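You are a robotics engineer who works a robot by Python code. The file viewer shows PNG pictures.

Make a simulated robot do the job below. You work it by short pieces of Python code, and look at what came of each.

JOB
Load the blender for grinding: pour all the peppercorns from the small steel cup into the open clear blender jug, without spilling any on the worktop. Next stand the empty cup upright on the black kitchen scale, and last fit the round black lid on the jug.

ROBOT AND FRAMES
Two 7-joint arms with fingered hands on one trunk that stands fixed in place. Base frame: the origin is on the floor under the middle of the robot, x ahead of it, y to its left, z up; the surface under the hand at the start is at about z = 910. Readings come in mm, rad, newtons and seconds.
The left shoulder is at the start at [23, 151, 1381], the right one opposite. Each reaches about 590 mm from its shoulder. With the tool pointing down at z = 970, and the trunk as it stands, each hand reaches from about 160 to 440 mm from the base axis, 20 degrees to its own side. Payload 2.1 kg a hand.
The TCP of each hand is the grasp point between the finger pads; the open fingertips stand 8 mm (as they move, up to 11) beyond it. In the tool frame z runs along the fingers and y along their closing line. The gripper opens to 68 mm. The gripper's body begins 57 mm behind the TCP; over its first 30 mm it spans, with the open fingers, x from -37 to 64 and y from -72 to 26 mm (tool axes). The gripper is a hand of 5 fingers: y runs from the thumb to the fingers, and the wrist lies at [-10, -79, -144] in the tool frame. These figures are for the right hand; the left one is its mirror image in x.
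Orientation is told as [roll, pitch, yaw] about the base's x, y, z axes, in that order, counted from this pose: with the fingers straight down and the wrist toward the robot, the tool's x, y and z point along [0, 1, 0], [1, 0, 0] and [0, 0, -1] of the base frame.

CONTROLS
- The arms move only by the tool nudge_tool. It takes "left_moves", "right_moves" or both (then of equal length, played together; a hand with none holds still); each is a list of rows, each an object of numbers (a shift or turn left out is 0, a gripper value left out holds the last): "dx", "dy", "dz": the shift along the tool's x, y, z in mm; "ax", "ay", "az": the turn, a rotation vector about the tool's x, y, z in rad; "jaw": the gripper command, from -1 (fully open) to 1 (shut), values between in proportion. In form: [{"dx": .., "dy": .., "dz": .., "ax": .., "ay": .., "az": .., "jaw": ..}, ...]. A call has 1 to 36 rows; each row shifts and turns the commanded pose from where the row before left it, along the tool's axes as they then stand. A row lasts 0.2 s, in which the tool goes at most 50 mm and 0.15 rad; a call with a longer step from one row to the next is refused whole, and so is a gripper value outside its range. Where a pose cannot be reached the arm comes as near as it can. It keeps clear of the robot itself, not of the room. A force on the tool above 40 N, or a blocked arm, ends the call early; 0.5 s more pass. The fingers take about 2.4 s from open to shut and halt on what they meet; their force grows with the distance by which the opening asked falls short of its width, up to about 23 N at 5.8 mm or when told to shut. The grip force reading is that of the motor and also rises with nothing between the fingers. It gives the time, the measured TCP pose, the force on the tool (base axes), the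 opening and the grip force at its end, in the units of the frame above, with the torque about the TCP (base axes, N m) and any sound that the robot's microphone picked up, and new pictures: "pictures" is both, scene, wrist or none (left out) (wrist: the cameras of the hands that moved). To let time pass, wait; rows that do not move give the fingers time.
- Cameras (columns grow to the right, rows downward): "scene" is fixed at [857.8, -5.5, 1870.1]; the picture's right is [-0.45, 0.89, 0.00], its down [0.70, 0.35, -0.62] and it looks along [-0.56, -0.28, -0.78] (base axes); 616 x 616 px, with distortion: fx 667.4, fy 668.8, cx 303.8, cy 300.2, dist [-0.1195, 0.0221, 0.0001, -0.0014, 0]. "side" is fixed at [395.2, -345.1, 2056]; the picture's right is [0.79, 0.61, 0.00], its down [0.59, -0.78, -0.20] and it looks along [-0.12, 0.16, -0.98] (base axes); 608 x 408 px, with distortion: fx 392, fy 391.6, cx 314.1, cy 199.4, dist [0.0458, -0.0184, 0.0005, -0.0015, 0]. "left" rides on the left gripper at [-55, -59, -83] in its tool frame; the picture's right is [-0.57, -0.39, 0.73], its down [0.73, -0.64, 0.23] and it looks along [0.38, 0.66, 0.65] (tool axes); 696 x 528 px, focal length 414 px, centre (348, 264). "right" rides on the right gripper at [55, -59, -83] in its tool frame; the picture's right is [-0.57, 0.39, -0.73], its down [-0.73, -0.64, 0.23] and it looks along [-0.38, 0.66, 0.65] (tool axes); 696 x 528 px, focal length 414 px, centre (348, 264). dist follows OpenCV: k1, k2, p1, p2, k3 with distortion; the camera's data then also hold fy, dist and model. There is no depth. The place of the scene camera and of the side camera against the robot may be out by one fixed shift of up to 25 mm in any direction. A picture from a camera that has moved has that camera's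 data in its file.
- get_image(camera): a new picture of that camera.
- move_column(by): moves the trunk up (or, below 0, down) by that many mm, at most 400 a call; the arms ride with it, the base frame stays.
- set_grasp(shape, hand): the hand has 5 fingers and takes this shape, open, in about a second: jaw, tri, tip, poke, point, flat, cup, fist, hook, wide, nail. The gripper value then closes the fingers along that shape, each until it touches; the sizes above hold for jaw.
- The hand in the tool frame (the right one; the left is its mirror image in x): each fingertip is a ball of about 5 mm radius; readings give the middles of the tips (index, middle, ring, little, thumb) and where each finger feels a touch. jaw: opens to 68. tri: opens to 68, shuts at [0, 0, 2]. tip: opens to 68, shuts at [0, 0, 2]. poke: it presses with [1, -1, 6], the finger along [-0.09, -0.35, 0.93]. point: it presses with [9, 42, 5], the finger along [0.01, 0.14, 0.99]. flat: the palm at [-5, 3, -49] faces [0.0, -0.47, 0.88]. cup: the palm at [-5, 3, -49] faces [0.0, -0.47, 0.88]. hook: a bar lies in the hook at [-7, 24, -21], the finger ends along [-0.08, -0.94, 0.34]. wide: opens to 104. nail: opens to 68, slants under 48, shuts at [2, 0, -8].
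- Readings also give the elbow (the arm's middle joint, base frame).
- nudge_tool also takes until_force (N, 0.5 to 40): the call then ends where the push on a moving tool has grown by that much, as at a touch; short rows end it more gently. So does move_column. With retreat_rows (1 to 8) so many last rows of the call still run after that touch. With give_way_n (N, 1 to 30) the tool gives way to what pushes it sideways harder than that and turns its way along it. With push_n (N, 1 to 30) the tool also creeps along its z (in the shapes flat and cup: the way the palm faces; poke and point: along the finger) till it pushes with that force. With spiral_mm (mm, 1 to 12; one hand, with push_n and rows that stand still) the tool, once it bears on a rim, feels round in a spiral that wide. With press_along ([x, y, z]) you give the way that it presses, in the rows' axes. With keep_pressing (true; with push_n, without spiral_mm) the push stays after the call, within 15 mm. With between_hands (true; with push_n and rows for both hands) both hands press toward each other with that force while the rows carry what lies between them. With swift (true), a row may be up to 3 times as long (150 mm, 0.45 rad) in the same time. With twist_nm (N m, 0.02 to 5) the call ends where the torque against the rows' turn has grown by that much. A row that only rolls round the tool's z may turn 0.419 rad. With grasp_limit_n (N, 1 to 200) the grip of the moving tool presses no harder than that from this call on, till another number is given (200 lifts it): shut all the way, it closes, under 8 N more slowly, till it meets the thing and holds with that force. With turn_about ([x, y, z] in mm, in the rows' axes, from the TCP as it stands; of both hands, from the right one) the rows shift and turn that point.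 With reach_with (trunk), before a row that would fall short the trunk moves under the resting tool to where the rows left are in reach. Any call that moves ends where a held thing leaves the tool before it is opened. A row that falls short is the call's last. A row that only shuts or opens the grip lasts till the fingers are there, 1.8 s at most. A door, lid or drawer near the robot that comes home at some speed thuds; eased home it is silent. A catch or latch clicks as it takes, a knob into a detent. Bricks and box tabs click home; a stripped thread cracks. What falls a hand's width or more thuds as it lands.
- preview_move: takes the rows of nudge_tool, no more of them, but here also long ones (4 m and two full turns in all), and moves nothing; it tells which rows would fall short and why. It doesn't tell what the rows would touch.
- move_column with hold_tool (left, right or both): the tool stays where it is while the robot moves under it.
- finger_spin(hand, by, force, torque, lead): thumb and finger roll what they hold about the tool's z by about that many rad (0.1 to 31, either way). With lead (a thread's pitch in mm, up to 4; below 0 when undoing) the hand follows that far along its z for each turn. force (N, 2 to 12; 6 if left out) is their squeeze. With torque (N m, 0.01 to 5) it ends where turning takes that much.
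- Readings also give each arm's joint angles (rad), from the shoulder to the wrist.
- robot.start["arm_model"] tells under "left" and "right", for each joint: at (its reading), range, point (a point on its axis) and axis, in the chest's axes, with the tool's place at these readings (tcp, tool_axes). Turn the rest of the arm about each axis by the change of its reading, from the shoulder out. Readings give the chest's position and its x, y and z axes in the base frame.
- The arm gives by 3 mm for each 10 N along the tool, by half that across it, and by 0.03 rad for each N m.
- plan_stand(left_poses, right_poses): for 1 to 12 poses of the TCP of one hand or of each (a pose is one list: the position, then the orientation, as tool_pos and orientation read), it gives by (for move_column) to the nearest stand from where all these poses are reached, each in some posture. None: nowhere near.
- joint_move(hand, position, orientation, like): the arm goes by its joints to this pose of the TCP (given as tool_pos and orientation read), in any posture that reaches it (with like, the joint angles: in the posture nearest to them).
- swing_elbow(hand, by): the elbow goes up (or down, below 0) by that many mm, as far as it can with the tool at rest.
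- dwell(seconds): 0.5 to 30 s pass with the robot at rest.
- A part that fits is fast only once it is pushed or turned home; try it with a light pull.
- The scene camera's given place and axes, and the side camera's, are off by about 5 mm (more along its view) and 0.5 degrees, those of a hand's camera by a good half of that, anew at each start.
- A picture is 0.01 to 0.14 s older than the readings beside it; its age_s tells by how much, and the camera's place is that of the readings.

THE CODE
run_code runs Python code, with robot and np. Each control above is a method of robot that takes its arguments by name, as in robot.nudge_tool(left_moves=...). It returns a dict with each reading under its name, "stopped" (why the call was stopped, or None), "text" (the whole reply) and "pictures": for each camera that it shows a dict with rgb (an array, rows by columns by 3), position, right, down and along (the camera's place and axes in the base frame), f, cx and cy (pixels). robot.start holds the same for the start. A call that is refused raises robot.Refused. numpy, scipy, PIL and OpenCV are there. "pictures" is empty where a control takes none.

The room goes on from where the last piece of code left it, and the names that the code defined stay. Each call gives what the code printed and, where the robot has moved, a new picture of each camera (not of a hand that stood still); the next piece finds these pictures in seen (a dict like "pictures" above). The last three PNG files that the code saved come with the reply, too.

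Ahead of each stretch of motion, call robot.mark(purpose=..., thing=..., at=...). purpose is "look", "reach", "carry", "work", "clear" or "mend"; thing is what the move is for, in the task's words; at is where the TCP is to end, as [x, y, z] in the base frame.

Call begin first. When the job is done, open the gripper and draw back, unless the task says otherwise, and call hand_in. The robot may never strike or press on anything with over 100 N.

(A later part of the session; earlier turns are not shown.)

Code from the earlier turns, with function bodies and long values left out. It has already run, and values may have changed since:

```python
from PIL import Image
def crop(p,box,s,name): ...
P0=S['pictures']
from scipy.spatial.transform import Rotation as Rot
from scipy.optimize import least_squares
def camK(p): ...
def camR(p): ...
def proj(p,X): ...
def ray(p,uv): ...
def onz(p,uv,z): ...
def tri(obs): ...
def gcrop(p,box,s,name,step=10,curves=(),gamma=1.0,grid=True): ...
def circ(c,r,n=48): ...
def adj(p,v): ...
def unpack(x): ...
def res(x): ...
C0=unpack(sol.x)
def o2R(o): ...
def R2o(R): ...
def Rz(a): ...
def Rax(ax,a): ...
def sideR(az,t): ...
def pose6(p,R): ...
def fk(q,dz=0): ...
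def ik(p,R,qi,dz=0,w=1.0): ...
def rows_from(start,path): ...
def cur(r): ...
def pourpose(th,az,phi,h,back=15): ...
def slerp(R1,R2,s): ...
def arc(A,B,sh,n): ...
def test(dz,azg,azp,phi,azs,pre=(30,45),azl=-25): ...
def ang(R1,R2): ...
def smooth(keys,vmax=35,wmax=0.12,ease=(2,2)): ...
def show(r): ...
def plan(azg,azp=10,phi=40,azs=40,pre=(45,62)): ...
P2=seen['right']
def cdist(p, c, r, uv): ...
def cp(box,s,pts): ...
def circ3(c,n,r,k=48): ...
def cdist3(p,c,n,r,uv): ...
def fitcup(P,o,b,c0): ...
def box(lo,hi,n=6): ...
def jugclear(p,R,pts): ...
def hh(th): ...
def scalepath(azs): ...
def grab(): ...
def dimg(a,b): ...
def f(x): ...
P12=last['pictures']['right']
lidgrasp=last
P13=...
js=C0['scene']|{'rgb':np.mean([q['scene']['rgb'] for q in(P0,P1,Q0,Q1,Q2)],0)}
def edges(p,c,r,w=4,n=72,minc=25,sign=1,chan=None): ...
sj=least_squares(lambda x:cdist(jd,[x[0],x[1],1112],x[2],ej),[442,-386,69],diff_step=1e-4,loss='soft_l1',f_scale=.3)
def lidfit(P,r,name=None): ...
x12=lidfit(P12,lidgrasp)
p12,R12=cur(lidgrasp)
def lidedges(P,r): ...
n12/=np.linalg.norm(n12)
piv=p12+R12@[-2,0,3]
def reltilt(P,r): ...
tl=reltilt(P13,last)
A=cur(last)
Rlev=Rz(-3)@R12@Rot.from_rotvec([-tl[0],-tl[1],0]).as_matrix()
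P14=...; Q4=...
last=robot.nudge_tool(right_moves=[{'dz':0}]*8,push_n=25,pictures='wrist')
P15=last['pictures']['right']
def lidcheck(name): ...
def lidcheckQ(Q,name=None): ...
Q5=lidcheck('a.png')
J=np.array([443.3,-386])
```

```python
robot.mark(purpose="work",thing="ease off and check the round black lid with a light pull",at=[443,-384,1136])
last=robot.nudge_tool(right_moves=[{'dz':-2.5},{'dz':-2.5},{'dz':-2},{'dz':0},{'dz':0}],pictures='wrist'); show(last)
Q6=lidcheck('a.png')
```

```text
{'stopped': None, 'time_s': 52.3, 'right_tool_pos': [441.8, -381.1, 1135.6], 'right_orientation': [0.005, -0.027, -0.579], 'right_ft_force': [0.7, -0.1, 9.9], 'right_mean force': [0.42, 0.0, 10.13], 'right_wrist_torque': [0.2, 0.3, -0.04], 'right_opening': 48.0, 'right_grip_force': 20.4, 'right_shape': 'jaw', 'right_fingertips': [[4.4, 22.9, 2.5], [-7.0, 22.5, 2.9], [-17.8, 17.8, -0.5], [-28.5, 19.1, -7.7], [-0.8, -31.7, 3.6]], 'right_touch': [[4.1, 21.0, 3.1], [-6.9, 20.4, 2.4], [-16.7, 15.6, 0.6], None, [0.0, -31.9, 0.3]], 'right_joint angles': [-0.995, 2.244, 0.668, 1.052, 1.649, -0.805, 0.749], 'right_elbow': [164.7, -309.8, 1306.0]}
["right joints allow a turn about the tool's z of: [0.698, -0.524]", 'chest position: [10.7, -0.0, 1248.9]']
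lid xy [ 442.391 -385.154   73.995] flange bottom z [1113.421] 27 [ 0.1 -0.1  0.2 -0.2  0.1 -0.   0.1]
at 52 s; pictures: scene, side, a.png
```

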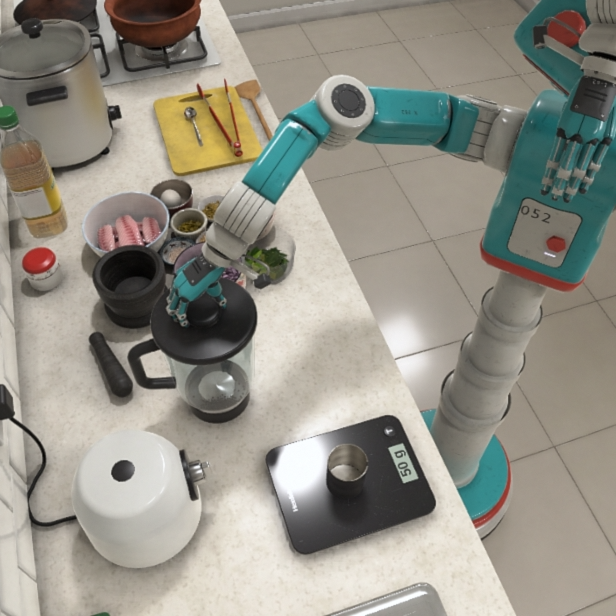

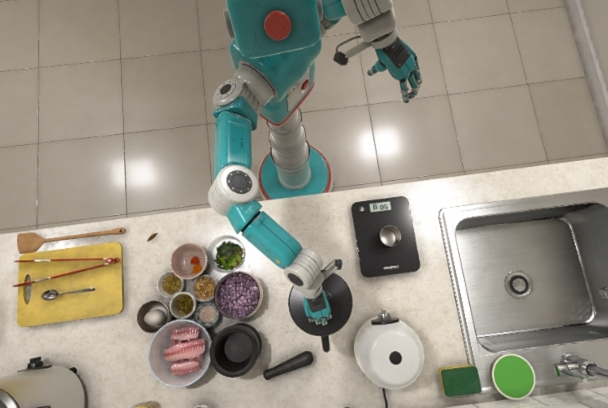

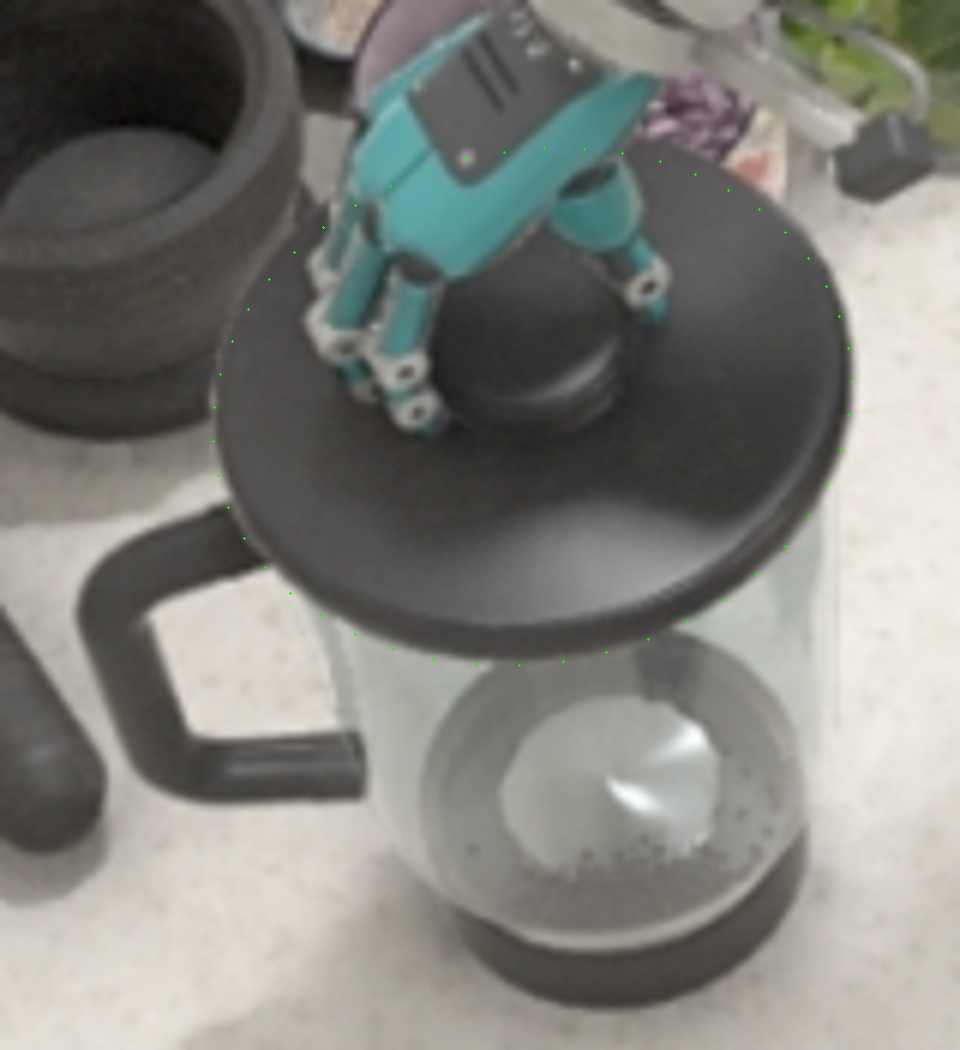

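```python
last=robot.nudge_tool(right_moves=[{'dz':-2.5},{'dz':-2},{'dz':-1.5},{'dz':-1},{'dz':0},{'dz':0},{'dz':0}],pictures='wrist'); show(last)
Q7=lidcheck('a.png')
```

```text
{'stopped': None, 'time_s': 54.5, 'right_tool_pos': [441.7, -381.1, 1138.4], 'right_orientation': [0.003, -0.03, -0.581], 'right_ft_force': [1.1, 0.6, -0.6], 'right_mean force': [0.18, 0.22, -0.86], 'right_wrist_torque': [0.02, -0.02, 0.01], 'right_opening': 48.2, 'right_grip_force': 20.3, 'right_shape': 'jaw', 'right_fingertips': [[4.4, 22.9, 2.5], [-7.0, 22.5, 2.9], [-17.8, 17.8, -0.5], [-28.5, 19.1, -7.7], [-0.1, -31.6, 2.6]], 'right_touch': [[3.7, 21.6, 2.6], [-6.6, 21.0, 2.9], [-17.2, 15.8, 0.2], None, [0.5, -29.4, -2.8]], 'right_joint angles': [-0.96, 2.232, 0.653, 1.093, 1.621, -0.812, 0.78], 'right_elbow': [162.4, -314.6, 1314.8]}
["right joints allow a turn about the tool's z of: [0.698, -0.524]", 'chest position: [13.0, -2.9, 1248.9]']
lid xy [ 442.35  -385.209   74.249] flange bottom z [1116.665] 27 [ 0.2  0.1  0.  -0.2 -0.1 -0.1  0.3]
at 55 s; pictures: scene, right, side, a.png
```

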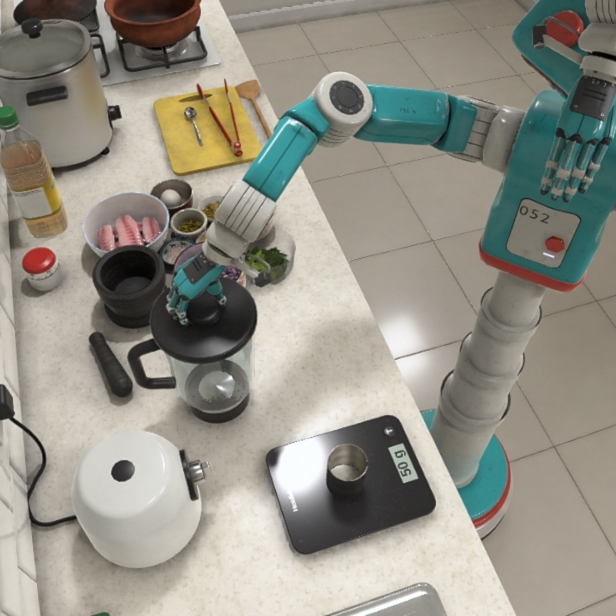

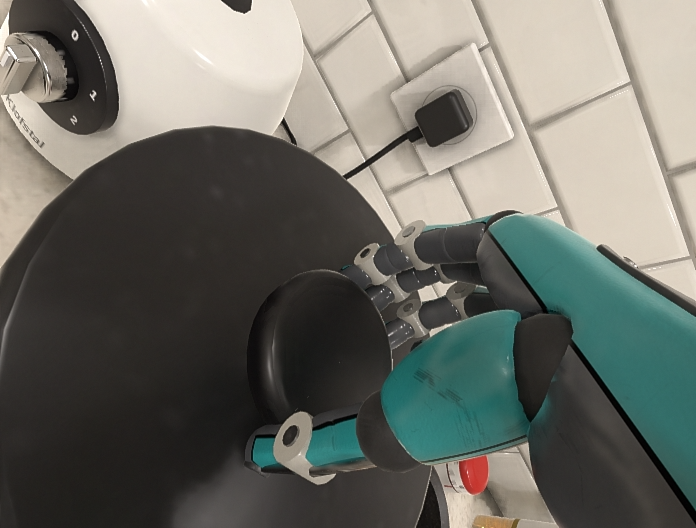

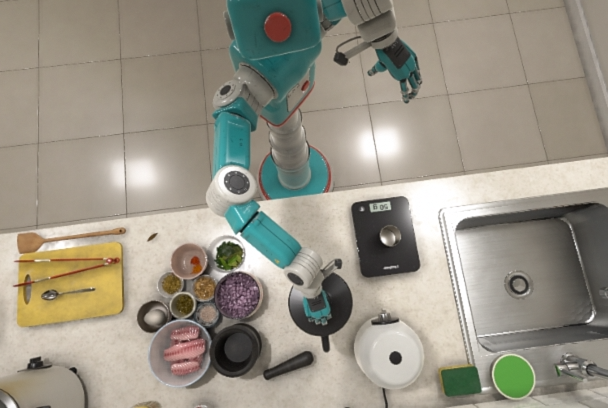

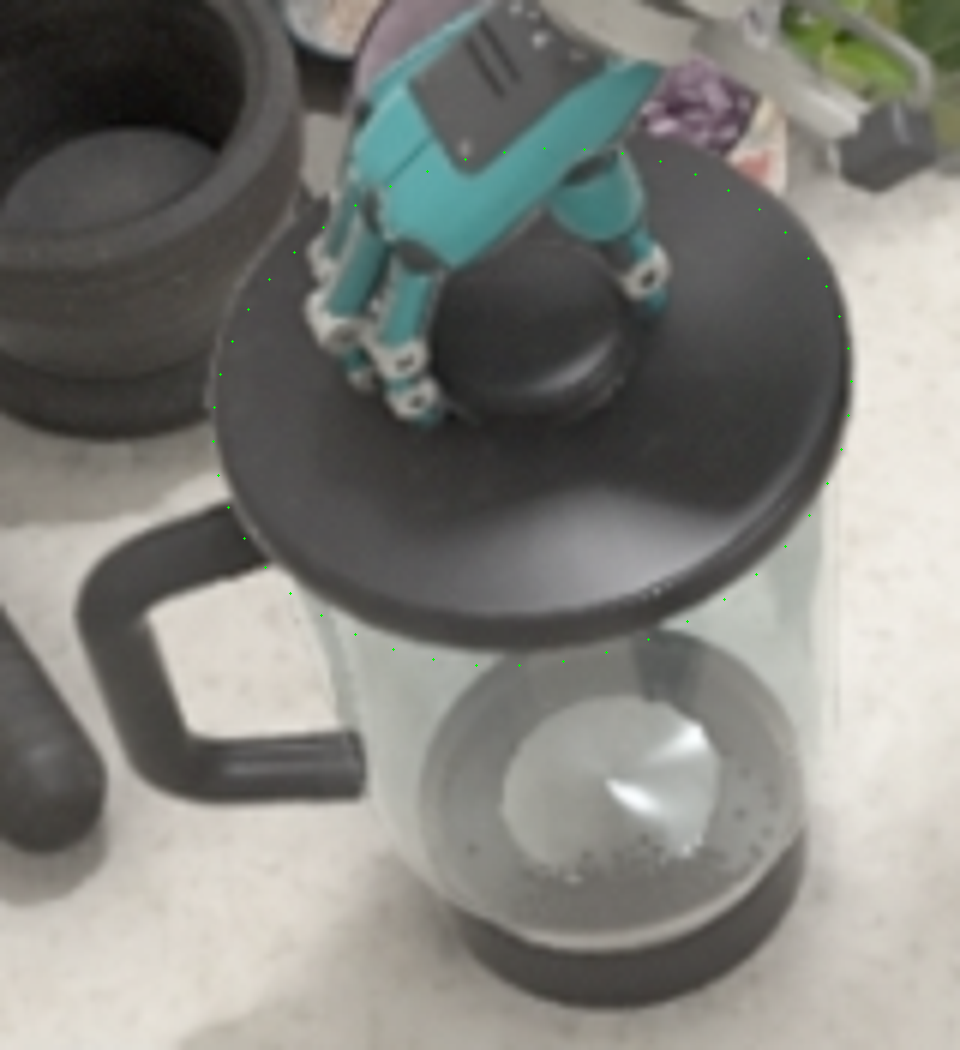

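```python
def lidedges2(P):
    p,R=cur(lidgrasp); Pq=P12|{'rgb':P['rgb']}
    e=edges(Pq,p+R@[-3.5,-1.5,11],73,w=12,n=240,minc=18)
    e=e[[(x[0]<338 and x[1]<300 and not 268<x[0]<305) or (352<x[0]<388 and x[1]<225) or (470<x[1]<490 and x[0]>400) for x in e]]; return e[e[:,0]>160],e[e[:,0]<125]
def normal(P,o):
    top,bot=lidedges2(P)
    def f(x):
        x=x-1; Q=Rot.from_rotvec(R12@[x[0],x[1],0]).as_matrix(); c=piv+Q@(x12[:3]-piv)+R12@x[2:5]; n=Q@n12
        return np.r_[cdist3(P12,c,n,72.5,top),cdist3(P12,c-8*n,n,74,bot),x[2:5]/.05]
    s=least_squares(f,np.ones(5),diff_step=1e-4); x=s.x-1
    nT=Rot.from_rotvec([x[0],x[1],0]).as_matrix()@R12.T@[0,0,1]
    print(x,'world n',o2R(o)@nT,np.abs(s.fun).mean().round(2),len(top)); return nT
normal(P12,lidgrasp['right_orientation'])
normal(P13,[0,-.001,-.575]); normal(P14,[0.004,-0.031,-0.581]); normal(Q5['right'],[0.009,-0.025,-0.579]); normal(Q6['right'],[0.005,-0.027,-0.579]); nT=normal(Q7['right'],last['right_orientation'])
a=np.stack([P0['scene']['rgb'].mean(2),Q7['scene']['rgb'].mean(2),Q7['scene']['rgb'].mean(2)],2)
gcrop({'rgb':a},(115,255,275,430),6,'c.png',grid=False,gamma=.8)
```

```text
[ 0.001  0.002  0.001 -0.003  0.004] world n [-0.    -0.002  1.   ] 0.45 43
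[ 0.011 -0.005  0.132  0.012 -0.117] world n [ 0.013 -0.006  1.   ] 1.27 46
[ 0.024 -0.018  0.004  0.004 -0.006] world n [0.004 0.011 1.   ] 0.65 43
[-0.    -0.025 -0.133  0.037  0.058] world n [-0.01   0.023  1.   ] 1.03 47
[ 0.009 -0.02  -0.056  0.019  0.02 ] world n [-0.005  0.018  1.   ] 1.07 46
[ 0.013 -0.012 -0.014  0.036 -0.034] world n [-0.008  0.012  1.   ] 0.83 45
at 55 s; pictures: c.png
```

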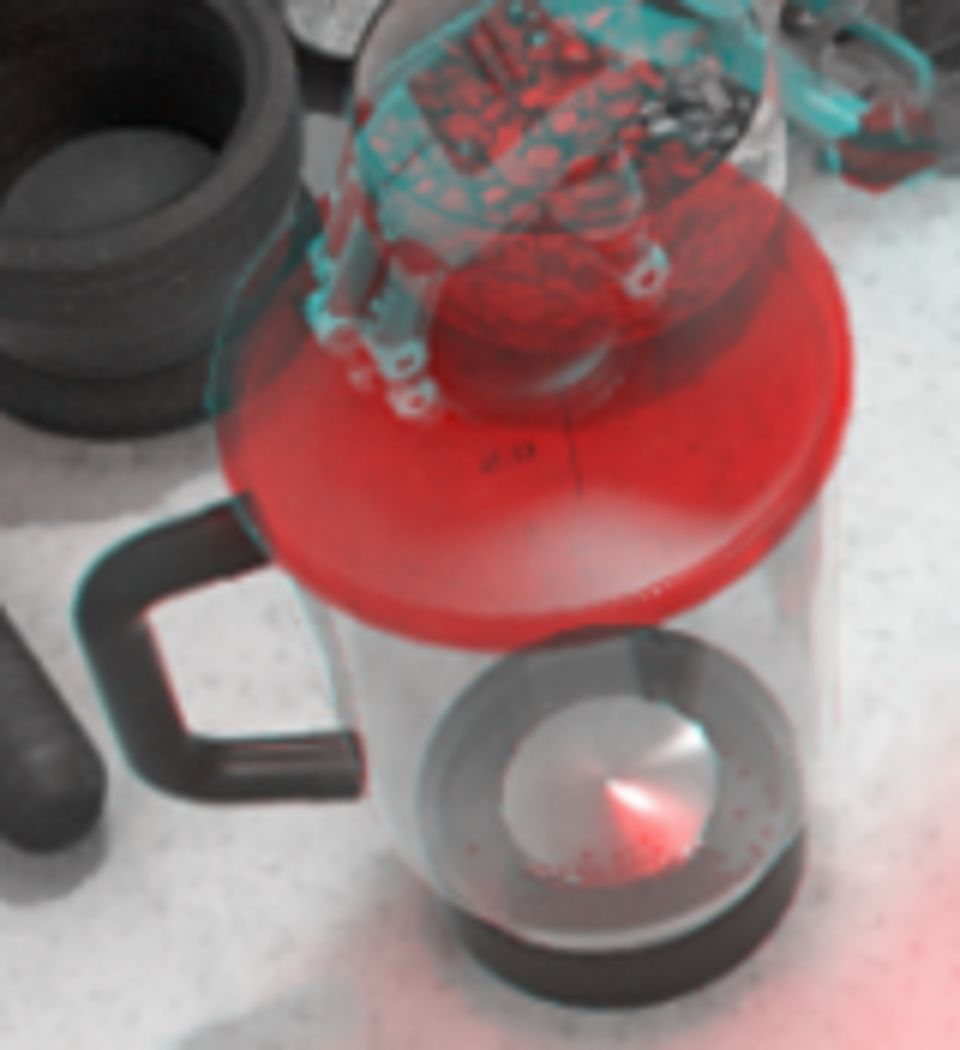

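```python
A=cur(last); n=np.array([-0.009,0.013,1]); n/=np.linalg.norm(n)
Rlev=Rot.from_rotvec(np.cross(n,[0,0,1])).as_matrix()@A[1]; print(R2o(Rlev))
b=A[0]+[0.4,-0.5,0]
path=[(A[0]+[0,0,5],A[1]),(b+[0,0,12],slerp(A[1],Rlev,.5)),(b+[0,0,16],Rlev),(b+[0,0,16],Rlev),(b+[0,0,11],Rlev)]
robot.mark(purpose="work",thing="lift the round black lid clear and press it home again",at=[442,-382,1135])
last=robot.nudge_tool(right_moves=rows_from(A,path)); show(last)
last=robot.nudge_tool(right_moves=[{'dz':3}]*7,until_force=5); show(last)
if last['right_tool_pos'][2]<1138:
    last=robot.nudge_tool(right_moves=[{'dy':0.4}]*4+[{'dz':0}]*6,push_n=30,pictures='wrist'); show(last)
Q8=lidcheck('a.png'); normal(Q8['right'],last['right_orientation'])
```

```text
[ 0.009 -0.015 -0.581]
{'stopped': None, 'time_s': 55.8, 'right_tool_pos': [443.9, -382.2, 1149.9], 'right_orientation': [0.007, -0.02, -0.585], 'right_ft_force': [-0.3, 0.1, -1.2], 'right_wrist_torque': [0.01, 0.0, -0.01], 'right_opening': 48.1, 'right_grip_force': 20.3, 'right_shape': 'jaw', 'right_fingertips': [[4.4, 22.9, 2.5], [-7.0, 22.5, 2.9], [-17.8, 17.8, -0.5], [-28.5, 19.1, -7.7], [-1.8, -32.4, 3.2]], 'right_touch': [[3.9, 21.0, 3.4], [-7.1, 20.6, 2.5], [-17.0, 15.5, 0.3], None, [-0.5, -28.2, -2.8]], 'right_joint angles': [-0.955, 2.244, 0.675, 1.047, 1.665, -0.85, 0.723], 'right_elbow': [161.9, -314.2, 1314.0]}
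["right joints allow a turn about the tool's z of: [0.698, -0.524]", 'chest position: [13.1, -2.9, 1248.8]']
{'stopped': "stopped in row 7 (right hand): the force on the tool changed by as much as was asked; the commanded pose now lies on the row's line, as far along as the tool got", 'time_s': 57.7, 'right_tool_pos': [440.9, -382.9, 1136.0], 'right_orientation': [0.005, -0.023, -0.581], 'right_ft_force': [-0.6, 1.2, 0.0], 'right_wrist_torque': [-0.04, -0.01, 0.0], 'right_opening': 48.1, 'right_grip_force': 19.8, 'right_shape': 'jaw', 'right_fingertips': [[4.4, 22.9, 2.5], [-7.0, 22.5, 2.9], [-17.8, 17.8, -0.5], [-28.5, 19.1, -7.7], [-1.8, -32.4, 3.2]], 'right_touch': [[3.6, 21.5, 2.9], [-7.4, 20.7, 2.4], [-17.2, 16.1, -0.8], None, [-0.4, -28.3, -2.8]], 'right_joint angles': [-0.983, 2.241, 0.663, 1.065, 1.646, -0.81, 0.757], 'right_elbow': [166.1, -309.9, 1309.2]}
["right joints allow a turn about the tool's z of: [0.698, -0.524]", 'chest position: [12.6, -2.6, 1248.9]', "stopped in row 7 (right hand): the force on the tool changed by as much as was asked; the commanded pose now lies on the row's line, as far along as the tool got"]
{'stopped': None, 'time_s': 60.0, 'right_tool_pos': [442.3, -381.7, 1134.9], 'right_orientation': [0.009, -0.016, -0.582], 'right_ft_force': [1.6, -3.4, 28.4], 'right_mean force': [1.48, -3.86, 28.95], 'right_wrist_torque': [0.2, 0.29, -0.03], 'right_opening': 48.1, 'right_grip_force': 19.6, 'right_shape': 'jaw', 'right_fingertips': [[4.4, 22.9, 2.5], [-7.1, 22.6, 2.3], [-17.8, 17.8, -0.5], [-28.5, 19.1, -7.7], [-1.8, -32.4, 3.2]], 'right_touch': [[4.2, 22.3, 5.2], [-6.7, 21.2, 2.5], [-16.5, 16.3, -0.2], None, [0.4, -32.4, 0.9]], 'right_joint angles': [-1.026, 2.26, 0.688, 1.004, 1.688, -0.81, 0.71], 'right_elbow': [166.5, -311.4, 1306.4]}
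["right joints allow a turn about the tool's z of: [0.698, -0.524]", 'chest position: [8.8, -0.1, 1250.3]']
lid xy [ 442.052 -385.142   74.036] flange bottom z [1113.35] 28 [-0.  -0.   0.2 -0.2 -0.  -0.   0.1]
[-0.009 -0.038 -0.235  0.078  0.09 ] world n [-0.003  0.033  0.999] 1.27 47
at 60 s; pictures: scene, right, side, a.png
```

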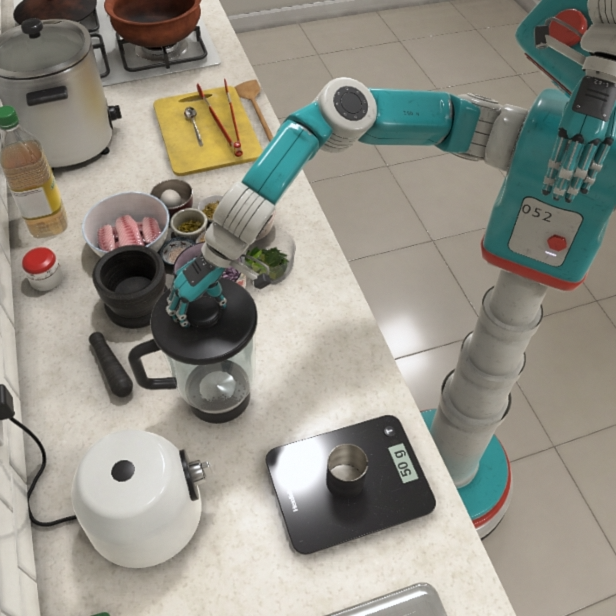

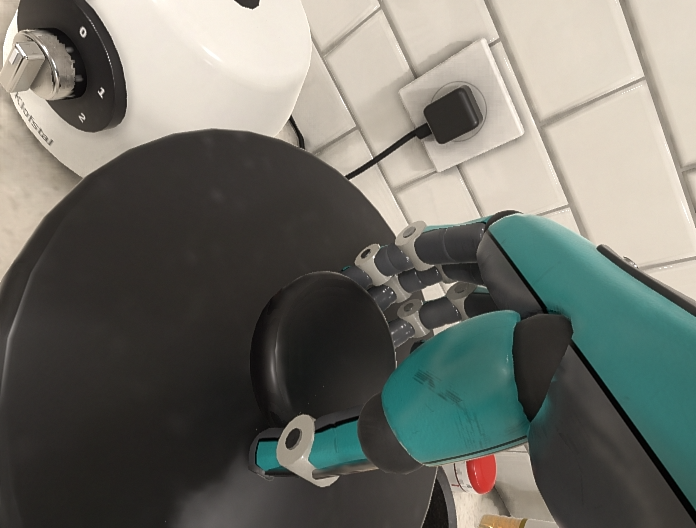

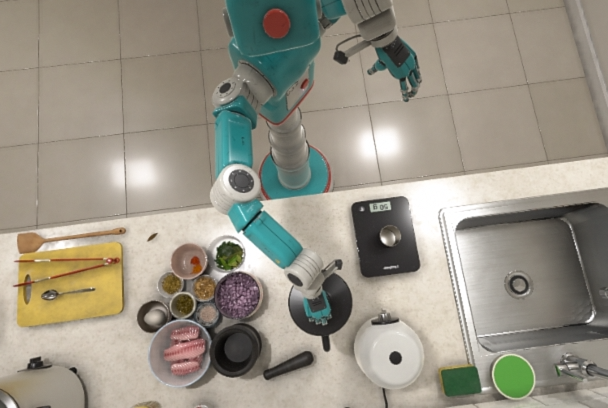

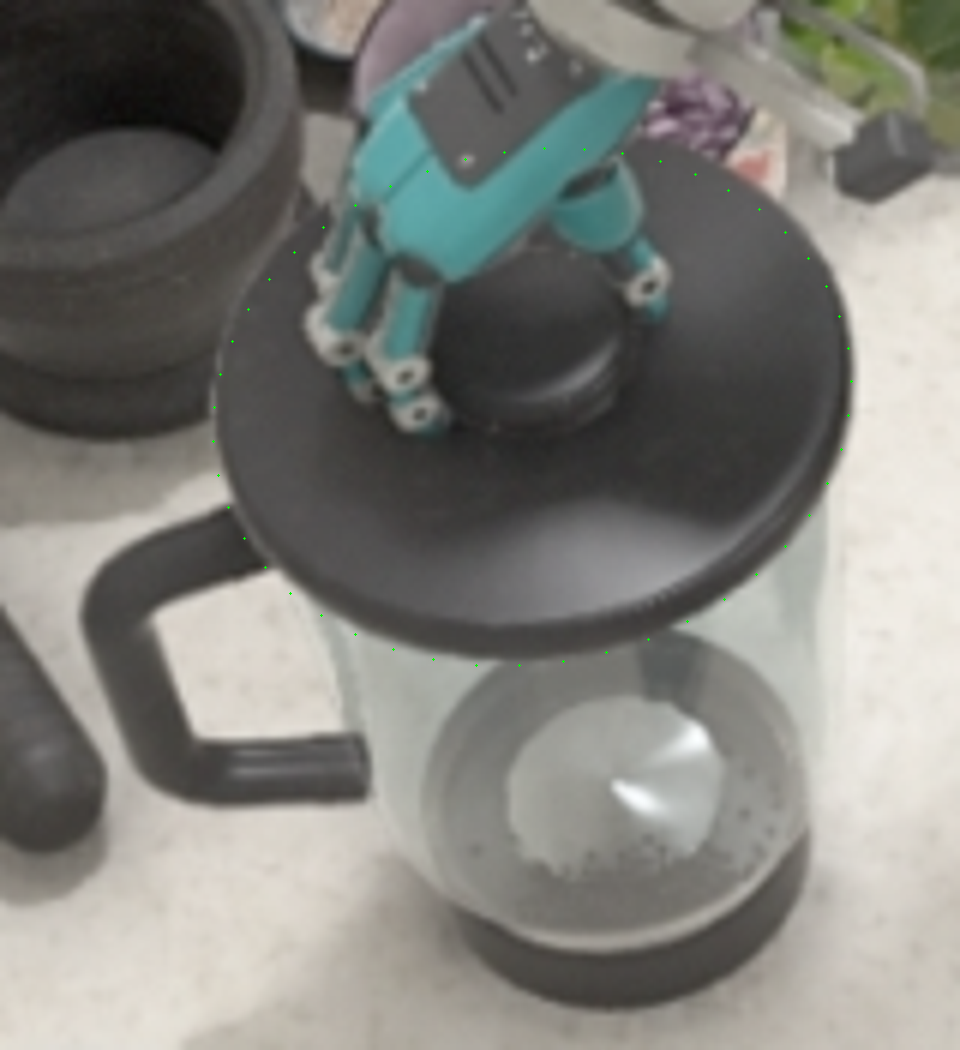

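```python
robot.mark(purpose="work",thing="ease off and check the round black lid with a light pull",at=[442,-382,1136])
last=robot.nudge_tool(right_moves=[{'dz':-3.2,'dy':-.3}]*4+[{'dz':0}]*3); show(last)
fz=last['right_mean force'][2]
up=float(np.clip((fz+2.8)/2.3,0,4)); print(fz,up)
if up>0.3:
    last=robot.nudge_tool(right_moves=[{'dz':-up/2}]*2+[{'dz':0}]*3,pictures='wrist'); show(last)
Q9=lidcheck('a.png')
```

```text
{'stopped': None, 'time_s': 61.4, 'right_tool_pos': [441.3, -382.0, 1135.8], 'right_orientation': [0.009, -0.016, -0.58], 'right_ft_force': [0.1, -0.1, -0.7], 'right_mean force': [0.15, 0.49, 1.29], 'right_wrist_torque': [-0.02, -0.06, 0.01], 'right_opening': 48.4, 'right_grip_force': 20.2, 'right_shape': 'jaw', 'right_fingertips': [[4.4, 22.9, 2.5], [-7.1, 22.6, 2.3], [-17.8, 17.8, -0.5], [-28.5, 19.1, -7.7], [-1.8, -32.4, 3.2]], 'right_touch': [[4.4, 21.2, 3.5], [-7.1, 20.9, 2.3], [-16.7, 16.4, 0.0], None, [-1.1, -30.3, -2.8]], 'right_joint angles': [-0.986, 2.239, 0.667, 1.058, 1.658, -0.813, 0.742], 'right_elbow': [165.3, -312.1, 1311.1]}
["right joints allow a turn about the tool's z of: [0.698, -0.524]", 'chest position: [12.8, -2.8, 1248.8]']
1.29 1.7782608695652176
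{'stopped': None, 'time_s': 62.5, 'right_tool_pos': [443.2, -382.4, 1135.9], 'right_orientation': [0.011, -0.016, -0.582], 'right_ft_force': [-0.4, -0.3, -2.1], 'right_mean force': [-0.16, 0.19, -1.04], 'right_wrist_torque': [-0.03, 0.0, -0.01], 'right_opening': 48.5, 'right_grip_force': 20.4, 'right_shape': 'jaw', 'right_fingertips': [[4.4, 22.9, 2.5], [-7.1, 22.6, 2.3], [-17.8, 17.8, -0.5], [-28.5, 19.1, -7.7], [-1.8, -32.4, 3.2]], 'right_touch': [[4.2, 21.0, 2.3], [-7.1, 21.5, 2.5], [-16.9, 15.8, 0.5], None, [-0.9, -30.1, -3.2]], 'right_joint angles': [-0.988, 2.243, 0.672, 1.045, 1.667, -0.819, 0.731], 'right_elbow': [167.2, -311.7, 1308.2]}
["right joints allow a turn about the tool's z of: [0.698, -0.524]", 'chest position: [12.9, -3.1, 1248.9]']
lid xy [ 443.033 -386.552   74.134] flange bottom z [1114.812] 27 [-0.1 -0.1 -0.2 -0.1  0.1  0.1 -0.2]
at 63 s; pictures: scene, side, a.png
```

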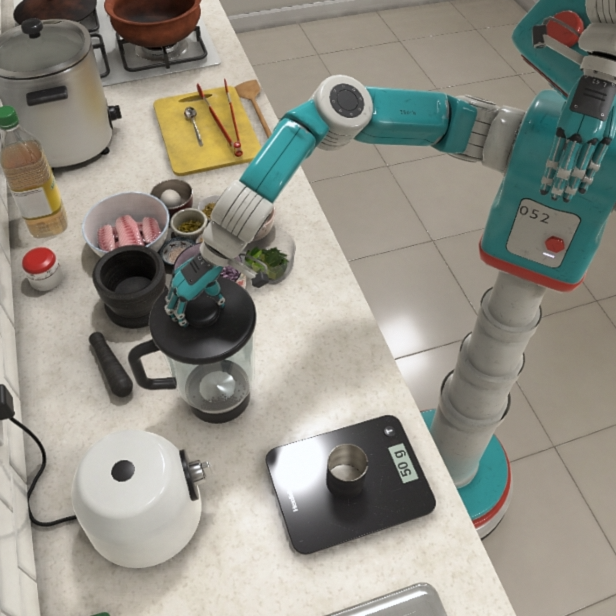

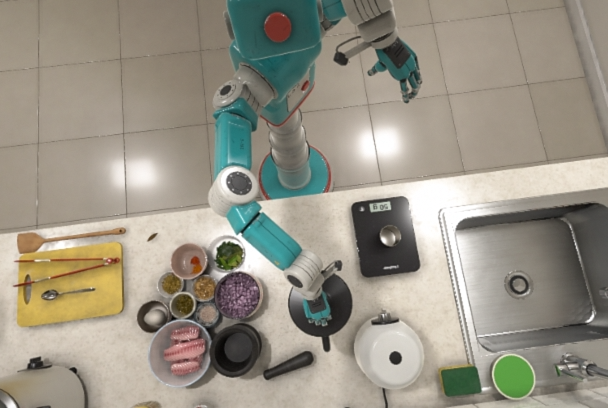

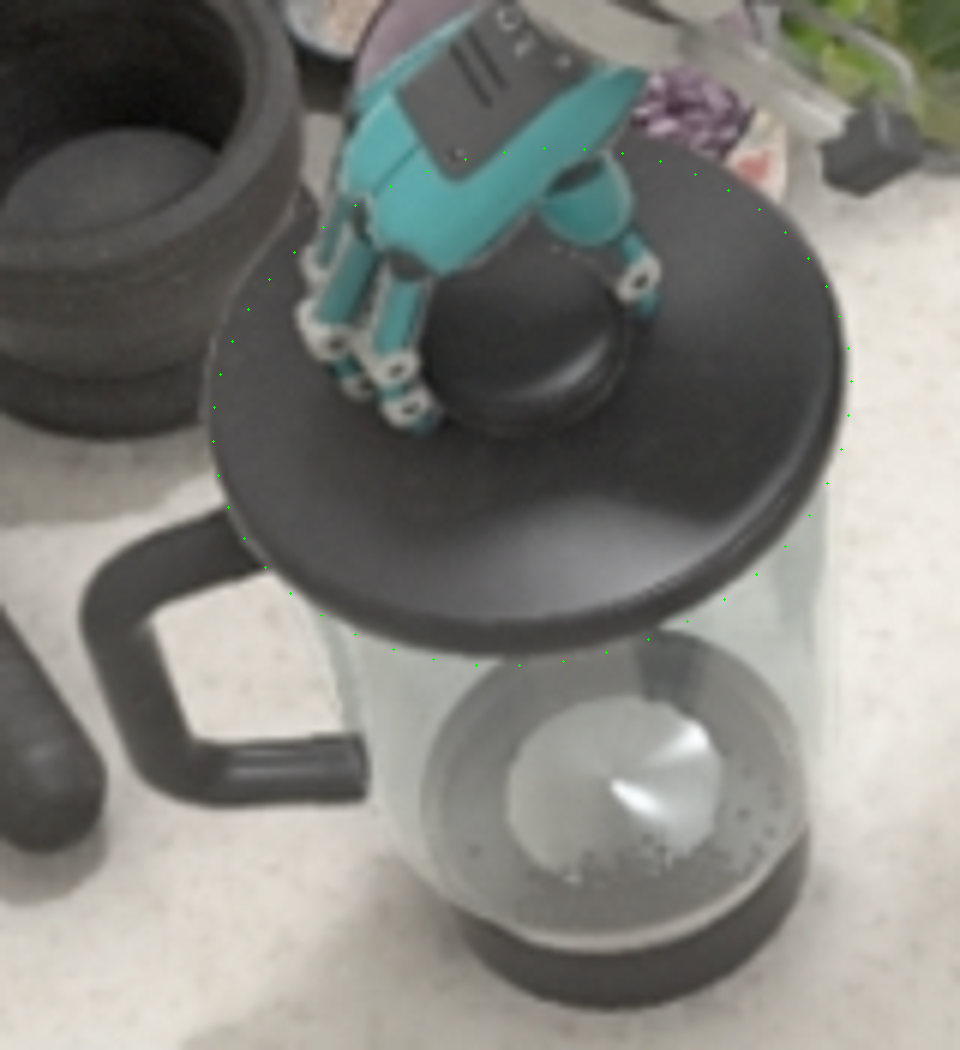

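```python
A=cur(last)
robot.mark(purpose="work",thing="seat the round black lid on the jug",at=[442,-382,1135])
last=robot.nudge_tool(right_moves=rows_from(A,[(A[0]+[-0.5,1.0,-0.5],A[1])])+[{'dz':0}]*6,push_n=20); show(last)
fz=last['right_ft_force'][2]; up=float(np.clip((fz-3)/2.2,0,9))
robot.mark(purpose="clear",thing="round black lid",at=[340,-325,1230])
last=robot.nudge_tool(right_moves=[{'dz':-up/3}]*3+[{'jaw':-1}],pictures='wrist'); show(last)
A=cur(last)
ret=smooth([A,(A[0]+[-3,2,35],A[1]),(A[0]+[-45,27,75],A[1]),(np.array([325,-315,1230.]),A[1])],28,0.1,(2,2))
t=robot.preview_move(right_moves=rows_from(A,ret))['text'].split('\n')[0]; print(t)
if t.startswith('every') and last['right_opening']>63:
    last=robot.nudge_tool(right_moves=rows_from(A,ret),pictures='wrist'); show(last)
QF=lidcheck('a.png')
gcrop(QF['right'],(0,0,696,528),2,'b.png',grid=False,gamma=.7)
```

```text
{'stopped': None, 'time_s': 64.1, 'right_tool_pos': [441.1, -381.6, 1135.4], 'right_orientation': [0.014, -0.017, -0.582], 'right_ft_force': [3.2, -2.7, 18.6], 'right_mean force': [1.9, -3.42, 19.13], 'right_wrist_torque': [0.13, 0.13, -0.05], 'right_opening': 48.4, 'right_grip_force': 20.0, 'right_shape': 'jaw', 'right_fingertips': [[4.4, 22.9, 2.5], [-7.1, 22.6, 2.3], [-17.8, 17.8, -0.5], [-28.5, 19.1, -7.7], [-1.8, -32.4, 3.2]], 'right_touch': [[4.7, 22.2, 4.1], [-6.7, 20.6, 3.1], [-16.8, 16.0, 0.0], None, [-0.6, -31.8, -0.7]], 'right_joint angles': [-1.002, 2.246, 0.675, 1.04, 1.67, -0.808, 0.733], 'right_elbow': [168.6, -310.8, 1308.7]}
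["right joints allow a turn about the tool's z of: [0.698, -0.524]", 'chest position: [10.9, -1.5, 1248.9]']
{'stopped': None, 'time_s': 69.8, 'right_tool_pos': [441.0, -383.1, 1134.9], 'right_orientation': [0.009, -0.017, -0.584], 'right_ft_force': [0.4, 0.8, 2.5], 'right_wrist_torque': [-0.05, -0.06, 0.02], 'right_opening': 61.5, 'right_grip_force': 0.1, 'right_shape': 'jaw', 'right_fingertips': [[4.6, 38.1, 2.3], [-6.9, 39.1, 3.5], [-17.4, 39.1, -0.5], [-27.8, 37.3, -11.5], [0.2, -39.4, 1.0]], 'right_touch': [None, [-8.2, 40.7, 8.1], None, None, None], 'right_joint angles': [-0.984, 2.236, 0.663, 1.065, 1.653, -0.81, 0.749], 'right_elbow': [166.0, -311.7, 1306.7]}
["right joints allow a turn about the tool's z of: [0.698, -0.524]", 'chest position: [12.1, -1.3, 1248.8]']
every row is in reach
lid xy [ 441.999 -385.134   74.027] flange bottom z [1113.52] 27 [ 0.   0.1 -0.  -0.2  0.   0.1  0.1]
at 70 s; pictures: scene, right, side, a.png, b.png
```

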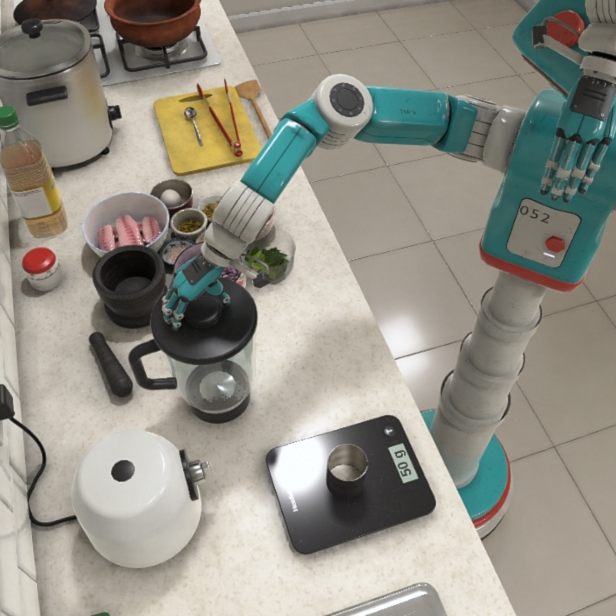

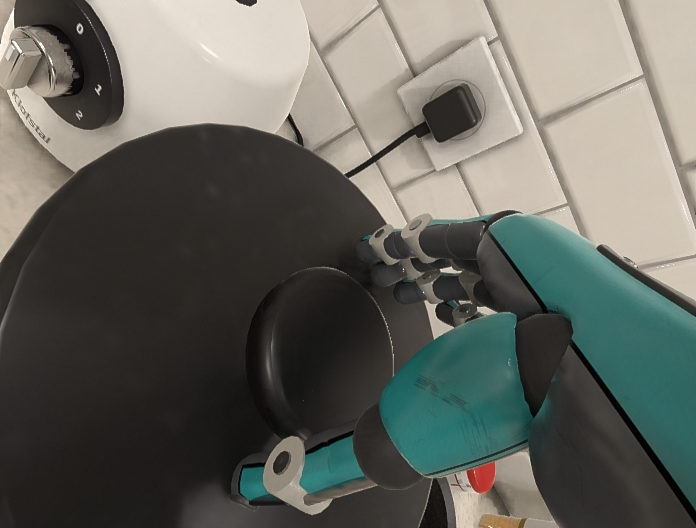

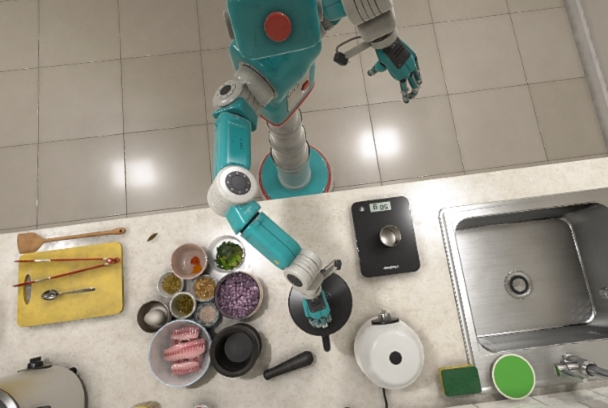

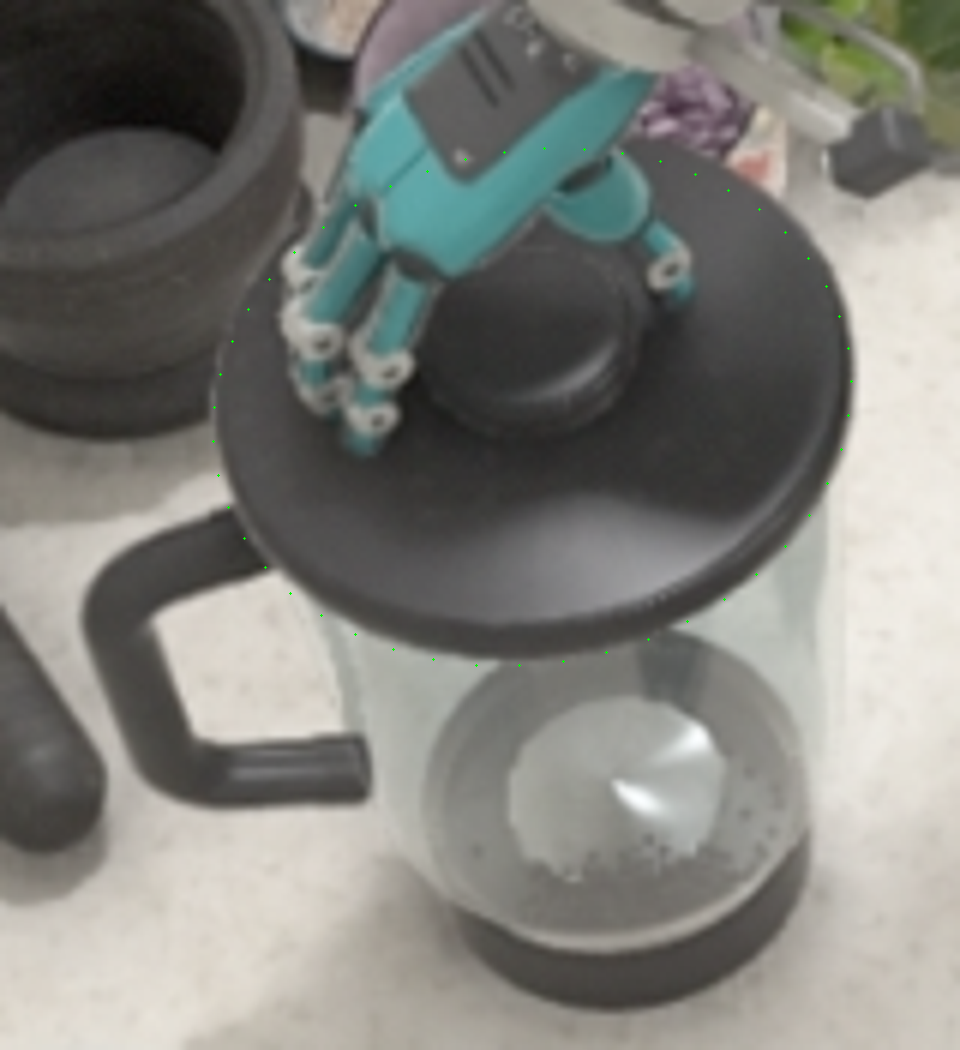

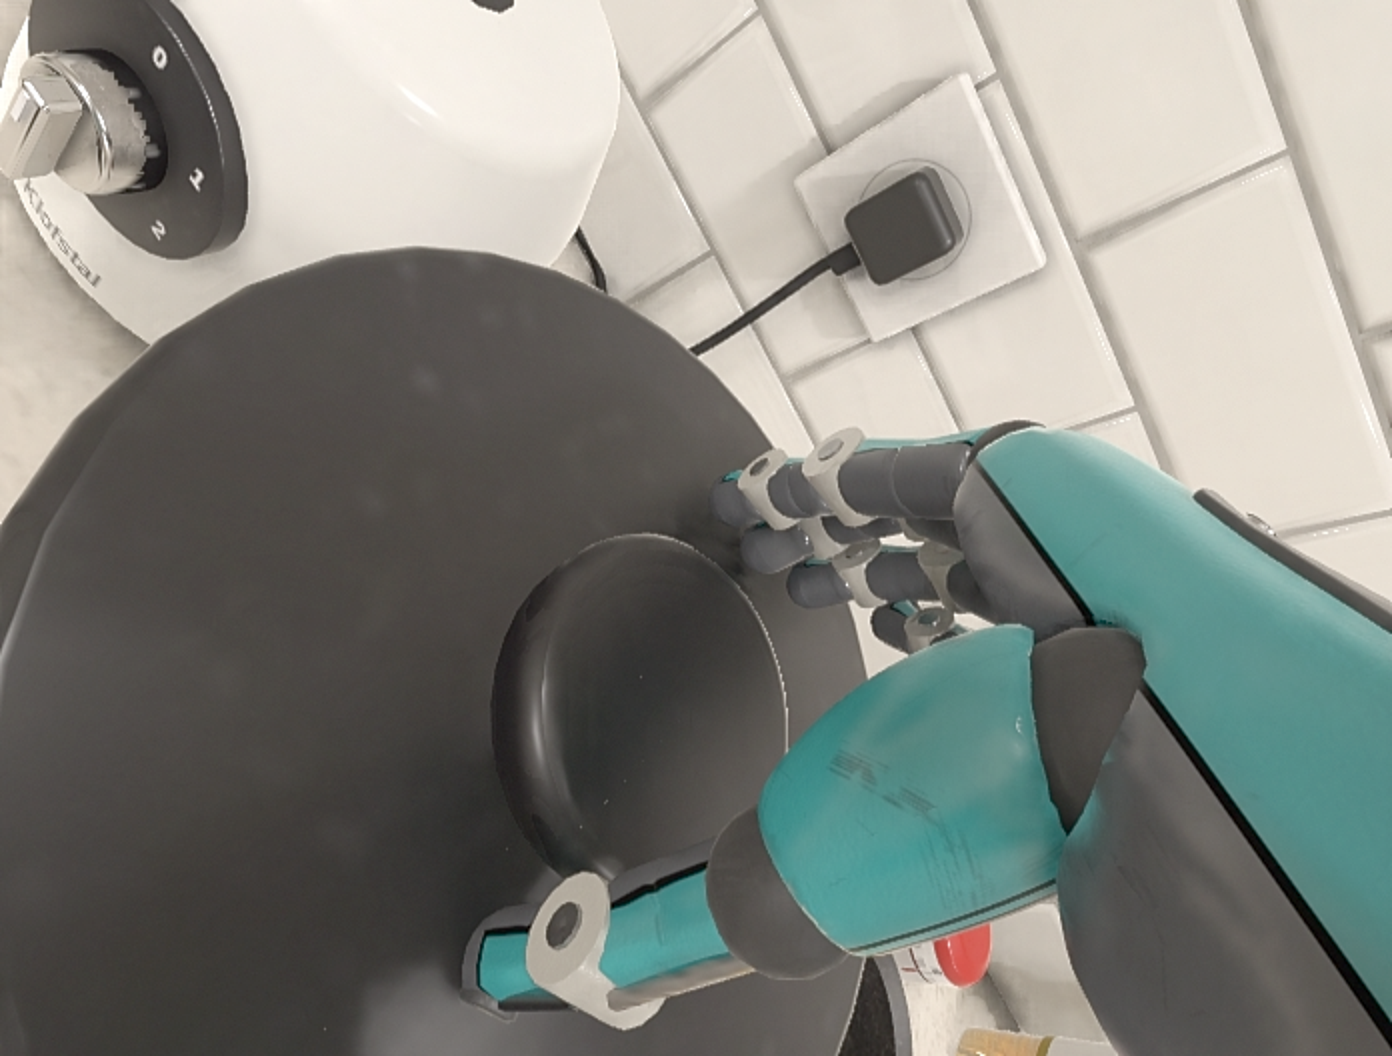

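```python
robot.mark(purpose="clear",thing="round black lid",at=[325,-315,1230])
last=robot.nudge_tool(right_moves=rows_from(A,ret),pictures='wrist'); show(last)
QF=lidcheck('a.png')
gcrop(QF['scene'],(60,230,460,580),3,'b.png',grid=False)
d1=np.abs(QF['scene']['rgb'].astype(int)-P0['scene']['rgb']).max(2); d2=np.abs(QF['side']['rgb'].astype(int)-P0['side']['rgb']).max(2)
D=np.zeros((616,616+608)); D[:,:616]=d1; D[:408,616:]=d2
Image.fromarray(np.clip(D*3,0,255).astype(np.uint8)).save('c.png')
```

```text
{'stopped': None, 'time_s': 73.2, 'right_tool_pos': [326.6, -313.9, 1228.3], 'right_orientation': [0.009, -0.016, -0.584], 'right_ft_force': [0.1, -0.1, 0.7], 'right_wrist_torque': [-0.03, 0.04, -0.01], 'right_opening': 61.5, 'right_grip_force': 0.1, 'right_shape': 'jaw', 'right_fingertips': [[4.6, 38.1, 2.3], [-6.9, 39.1, 3.5], [-17.4, 39.1, -0.5], [-27.8, 37.3, -11.5], [0.2, -39.4, 1.0]], 'right_joint angles': [-0.15, 1.909, 0.524, 1.925, 1.419, -1.419, 1.091], 'right_elbow': [68.9, -356.1, 1327.1]}
["right joints allow a turn about the tool's z of: [1.745, -2.269]", 'chest position: [12.6, -1.5, 1249.7]']
lid xy [ 442.052 -385.213   73.976] flange bottom z [1113.489] 27 [ 0.   0.1  0.  -0.2 -0.1 -0.   0.2]
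at 74 s; pictures: scene, right, side, a.png, b.png, c.png
```

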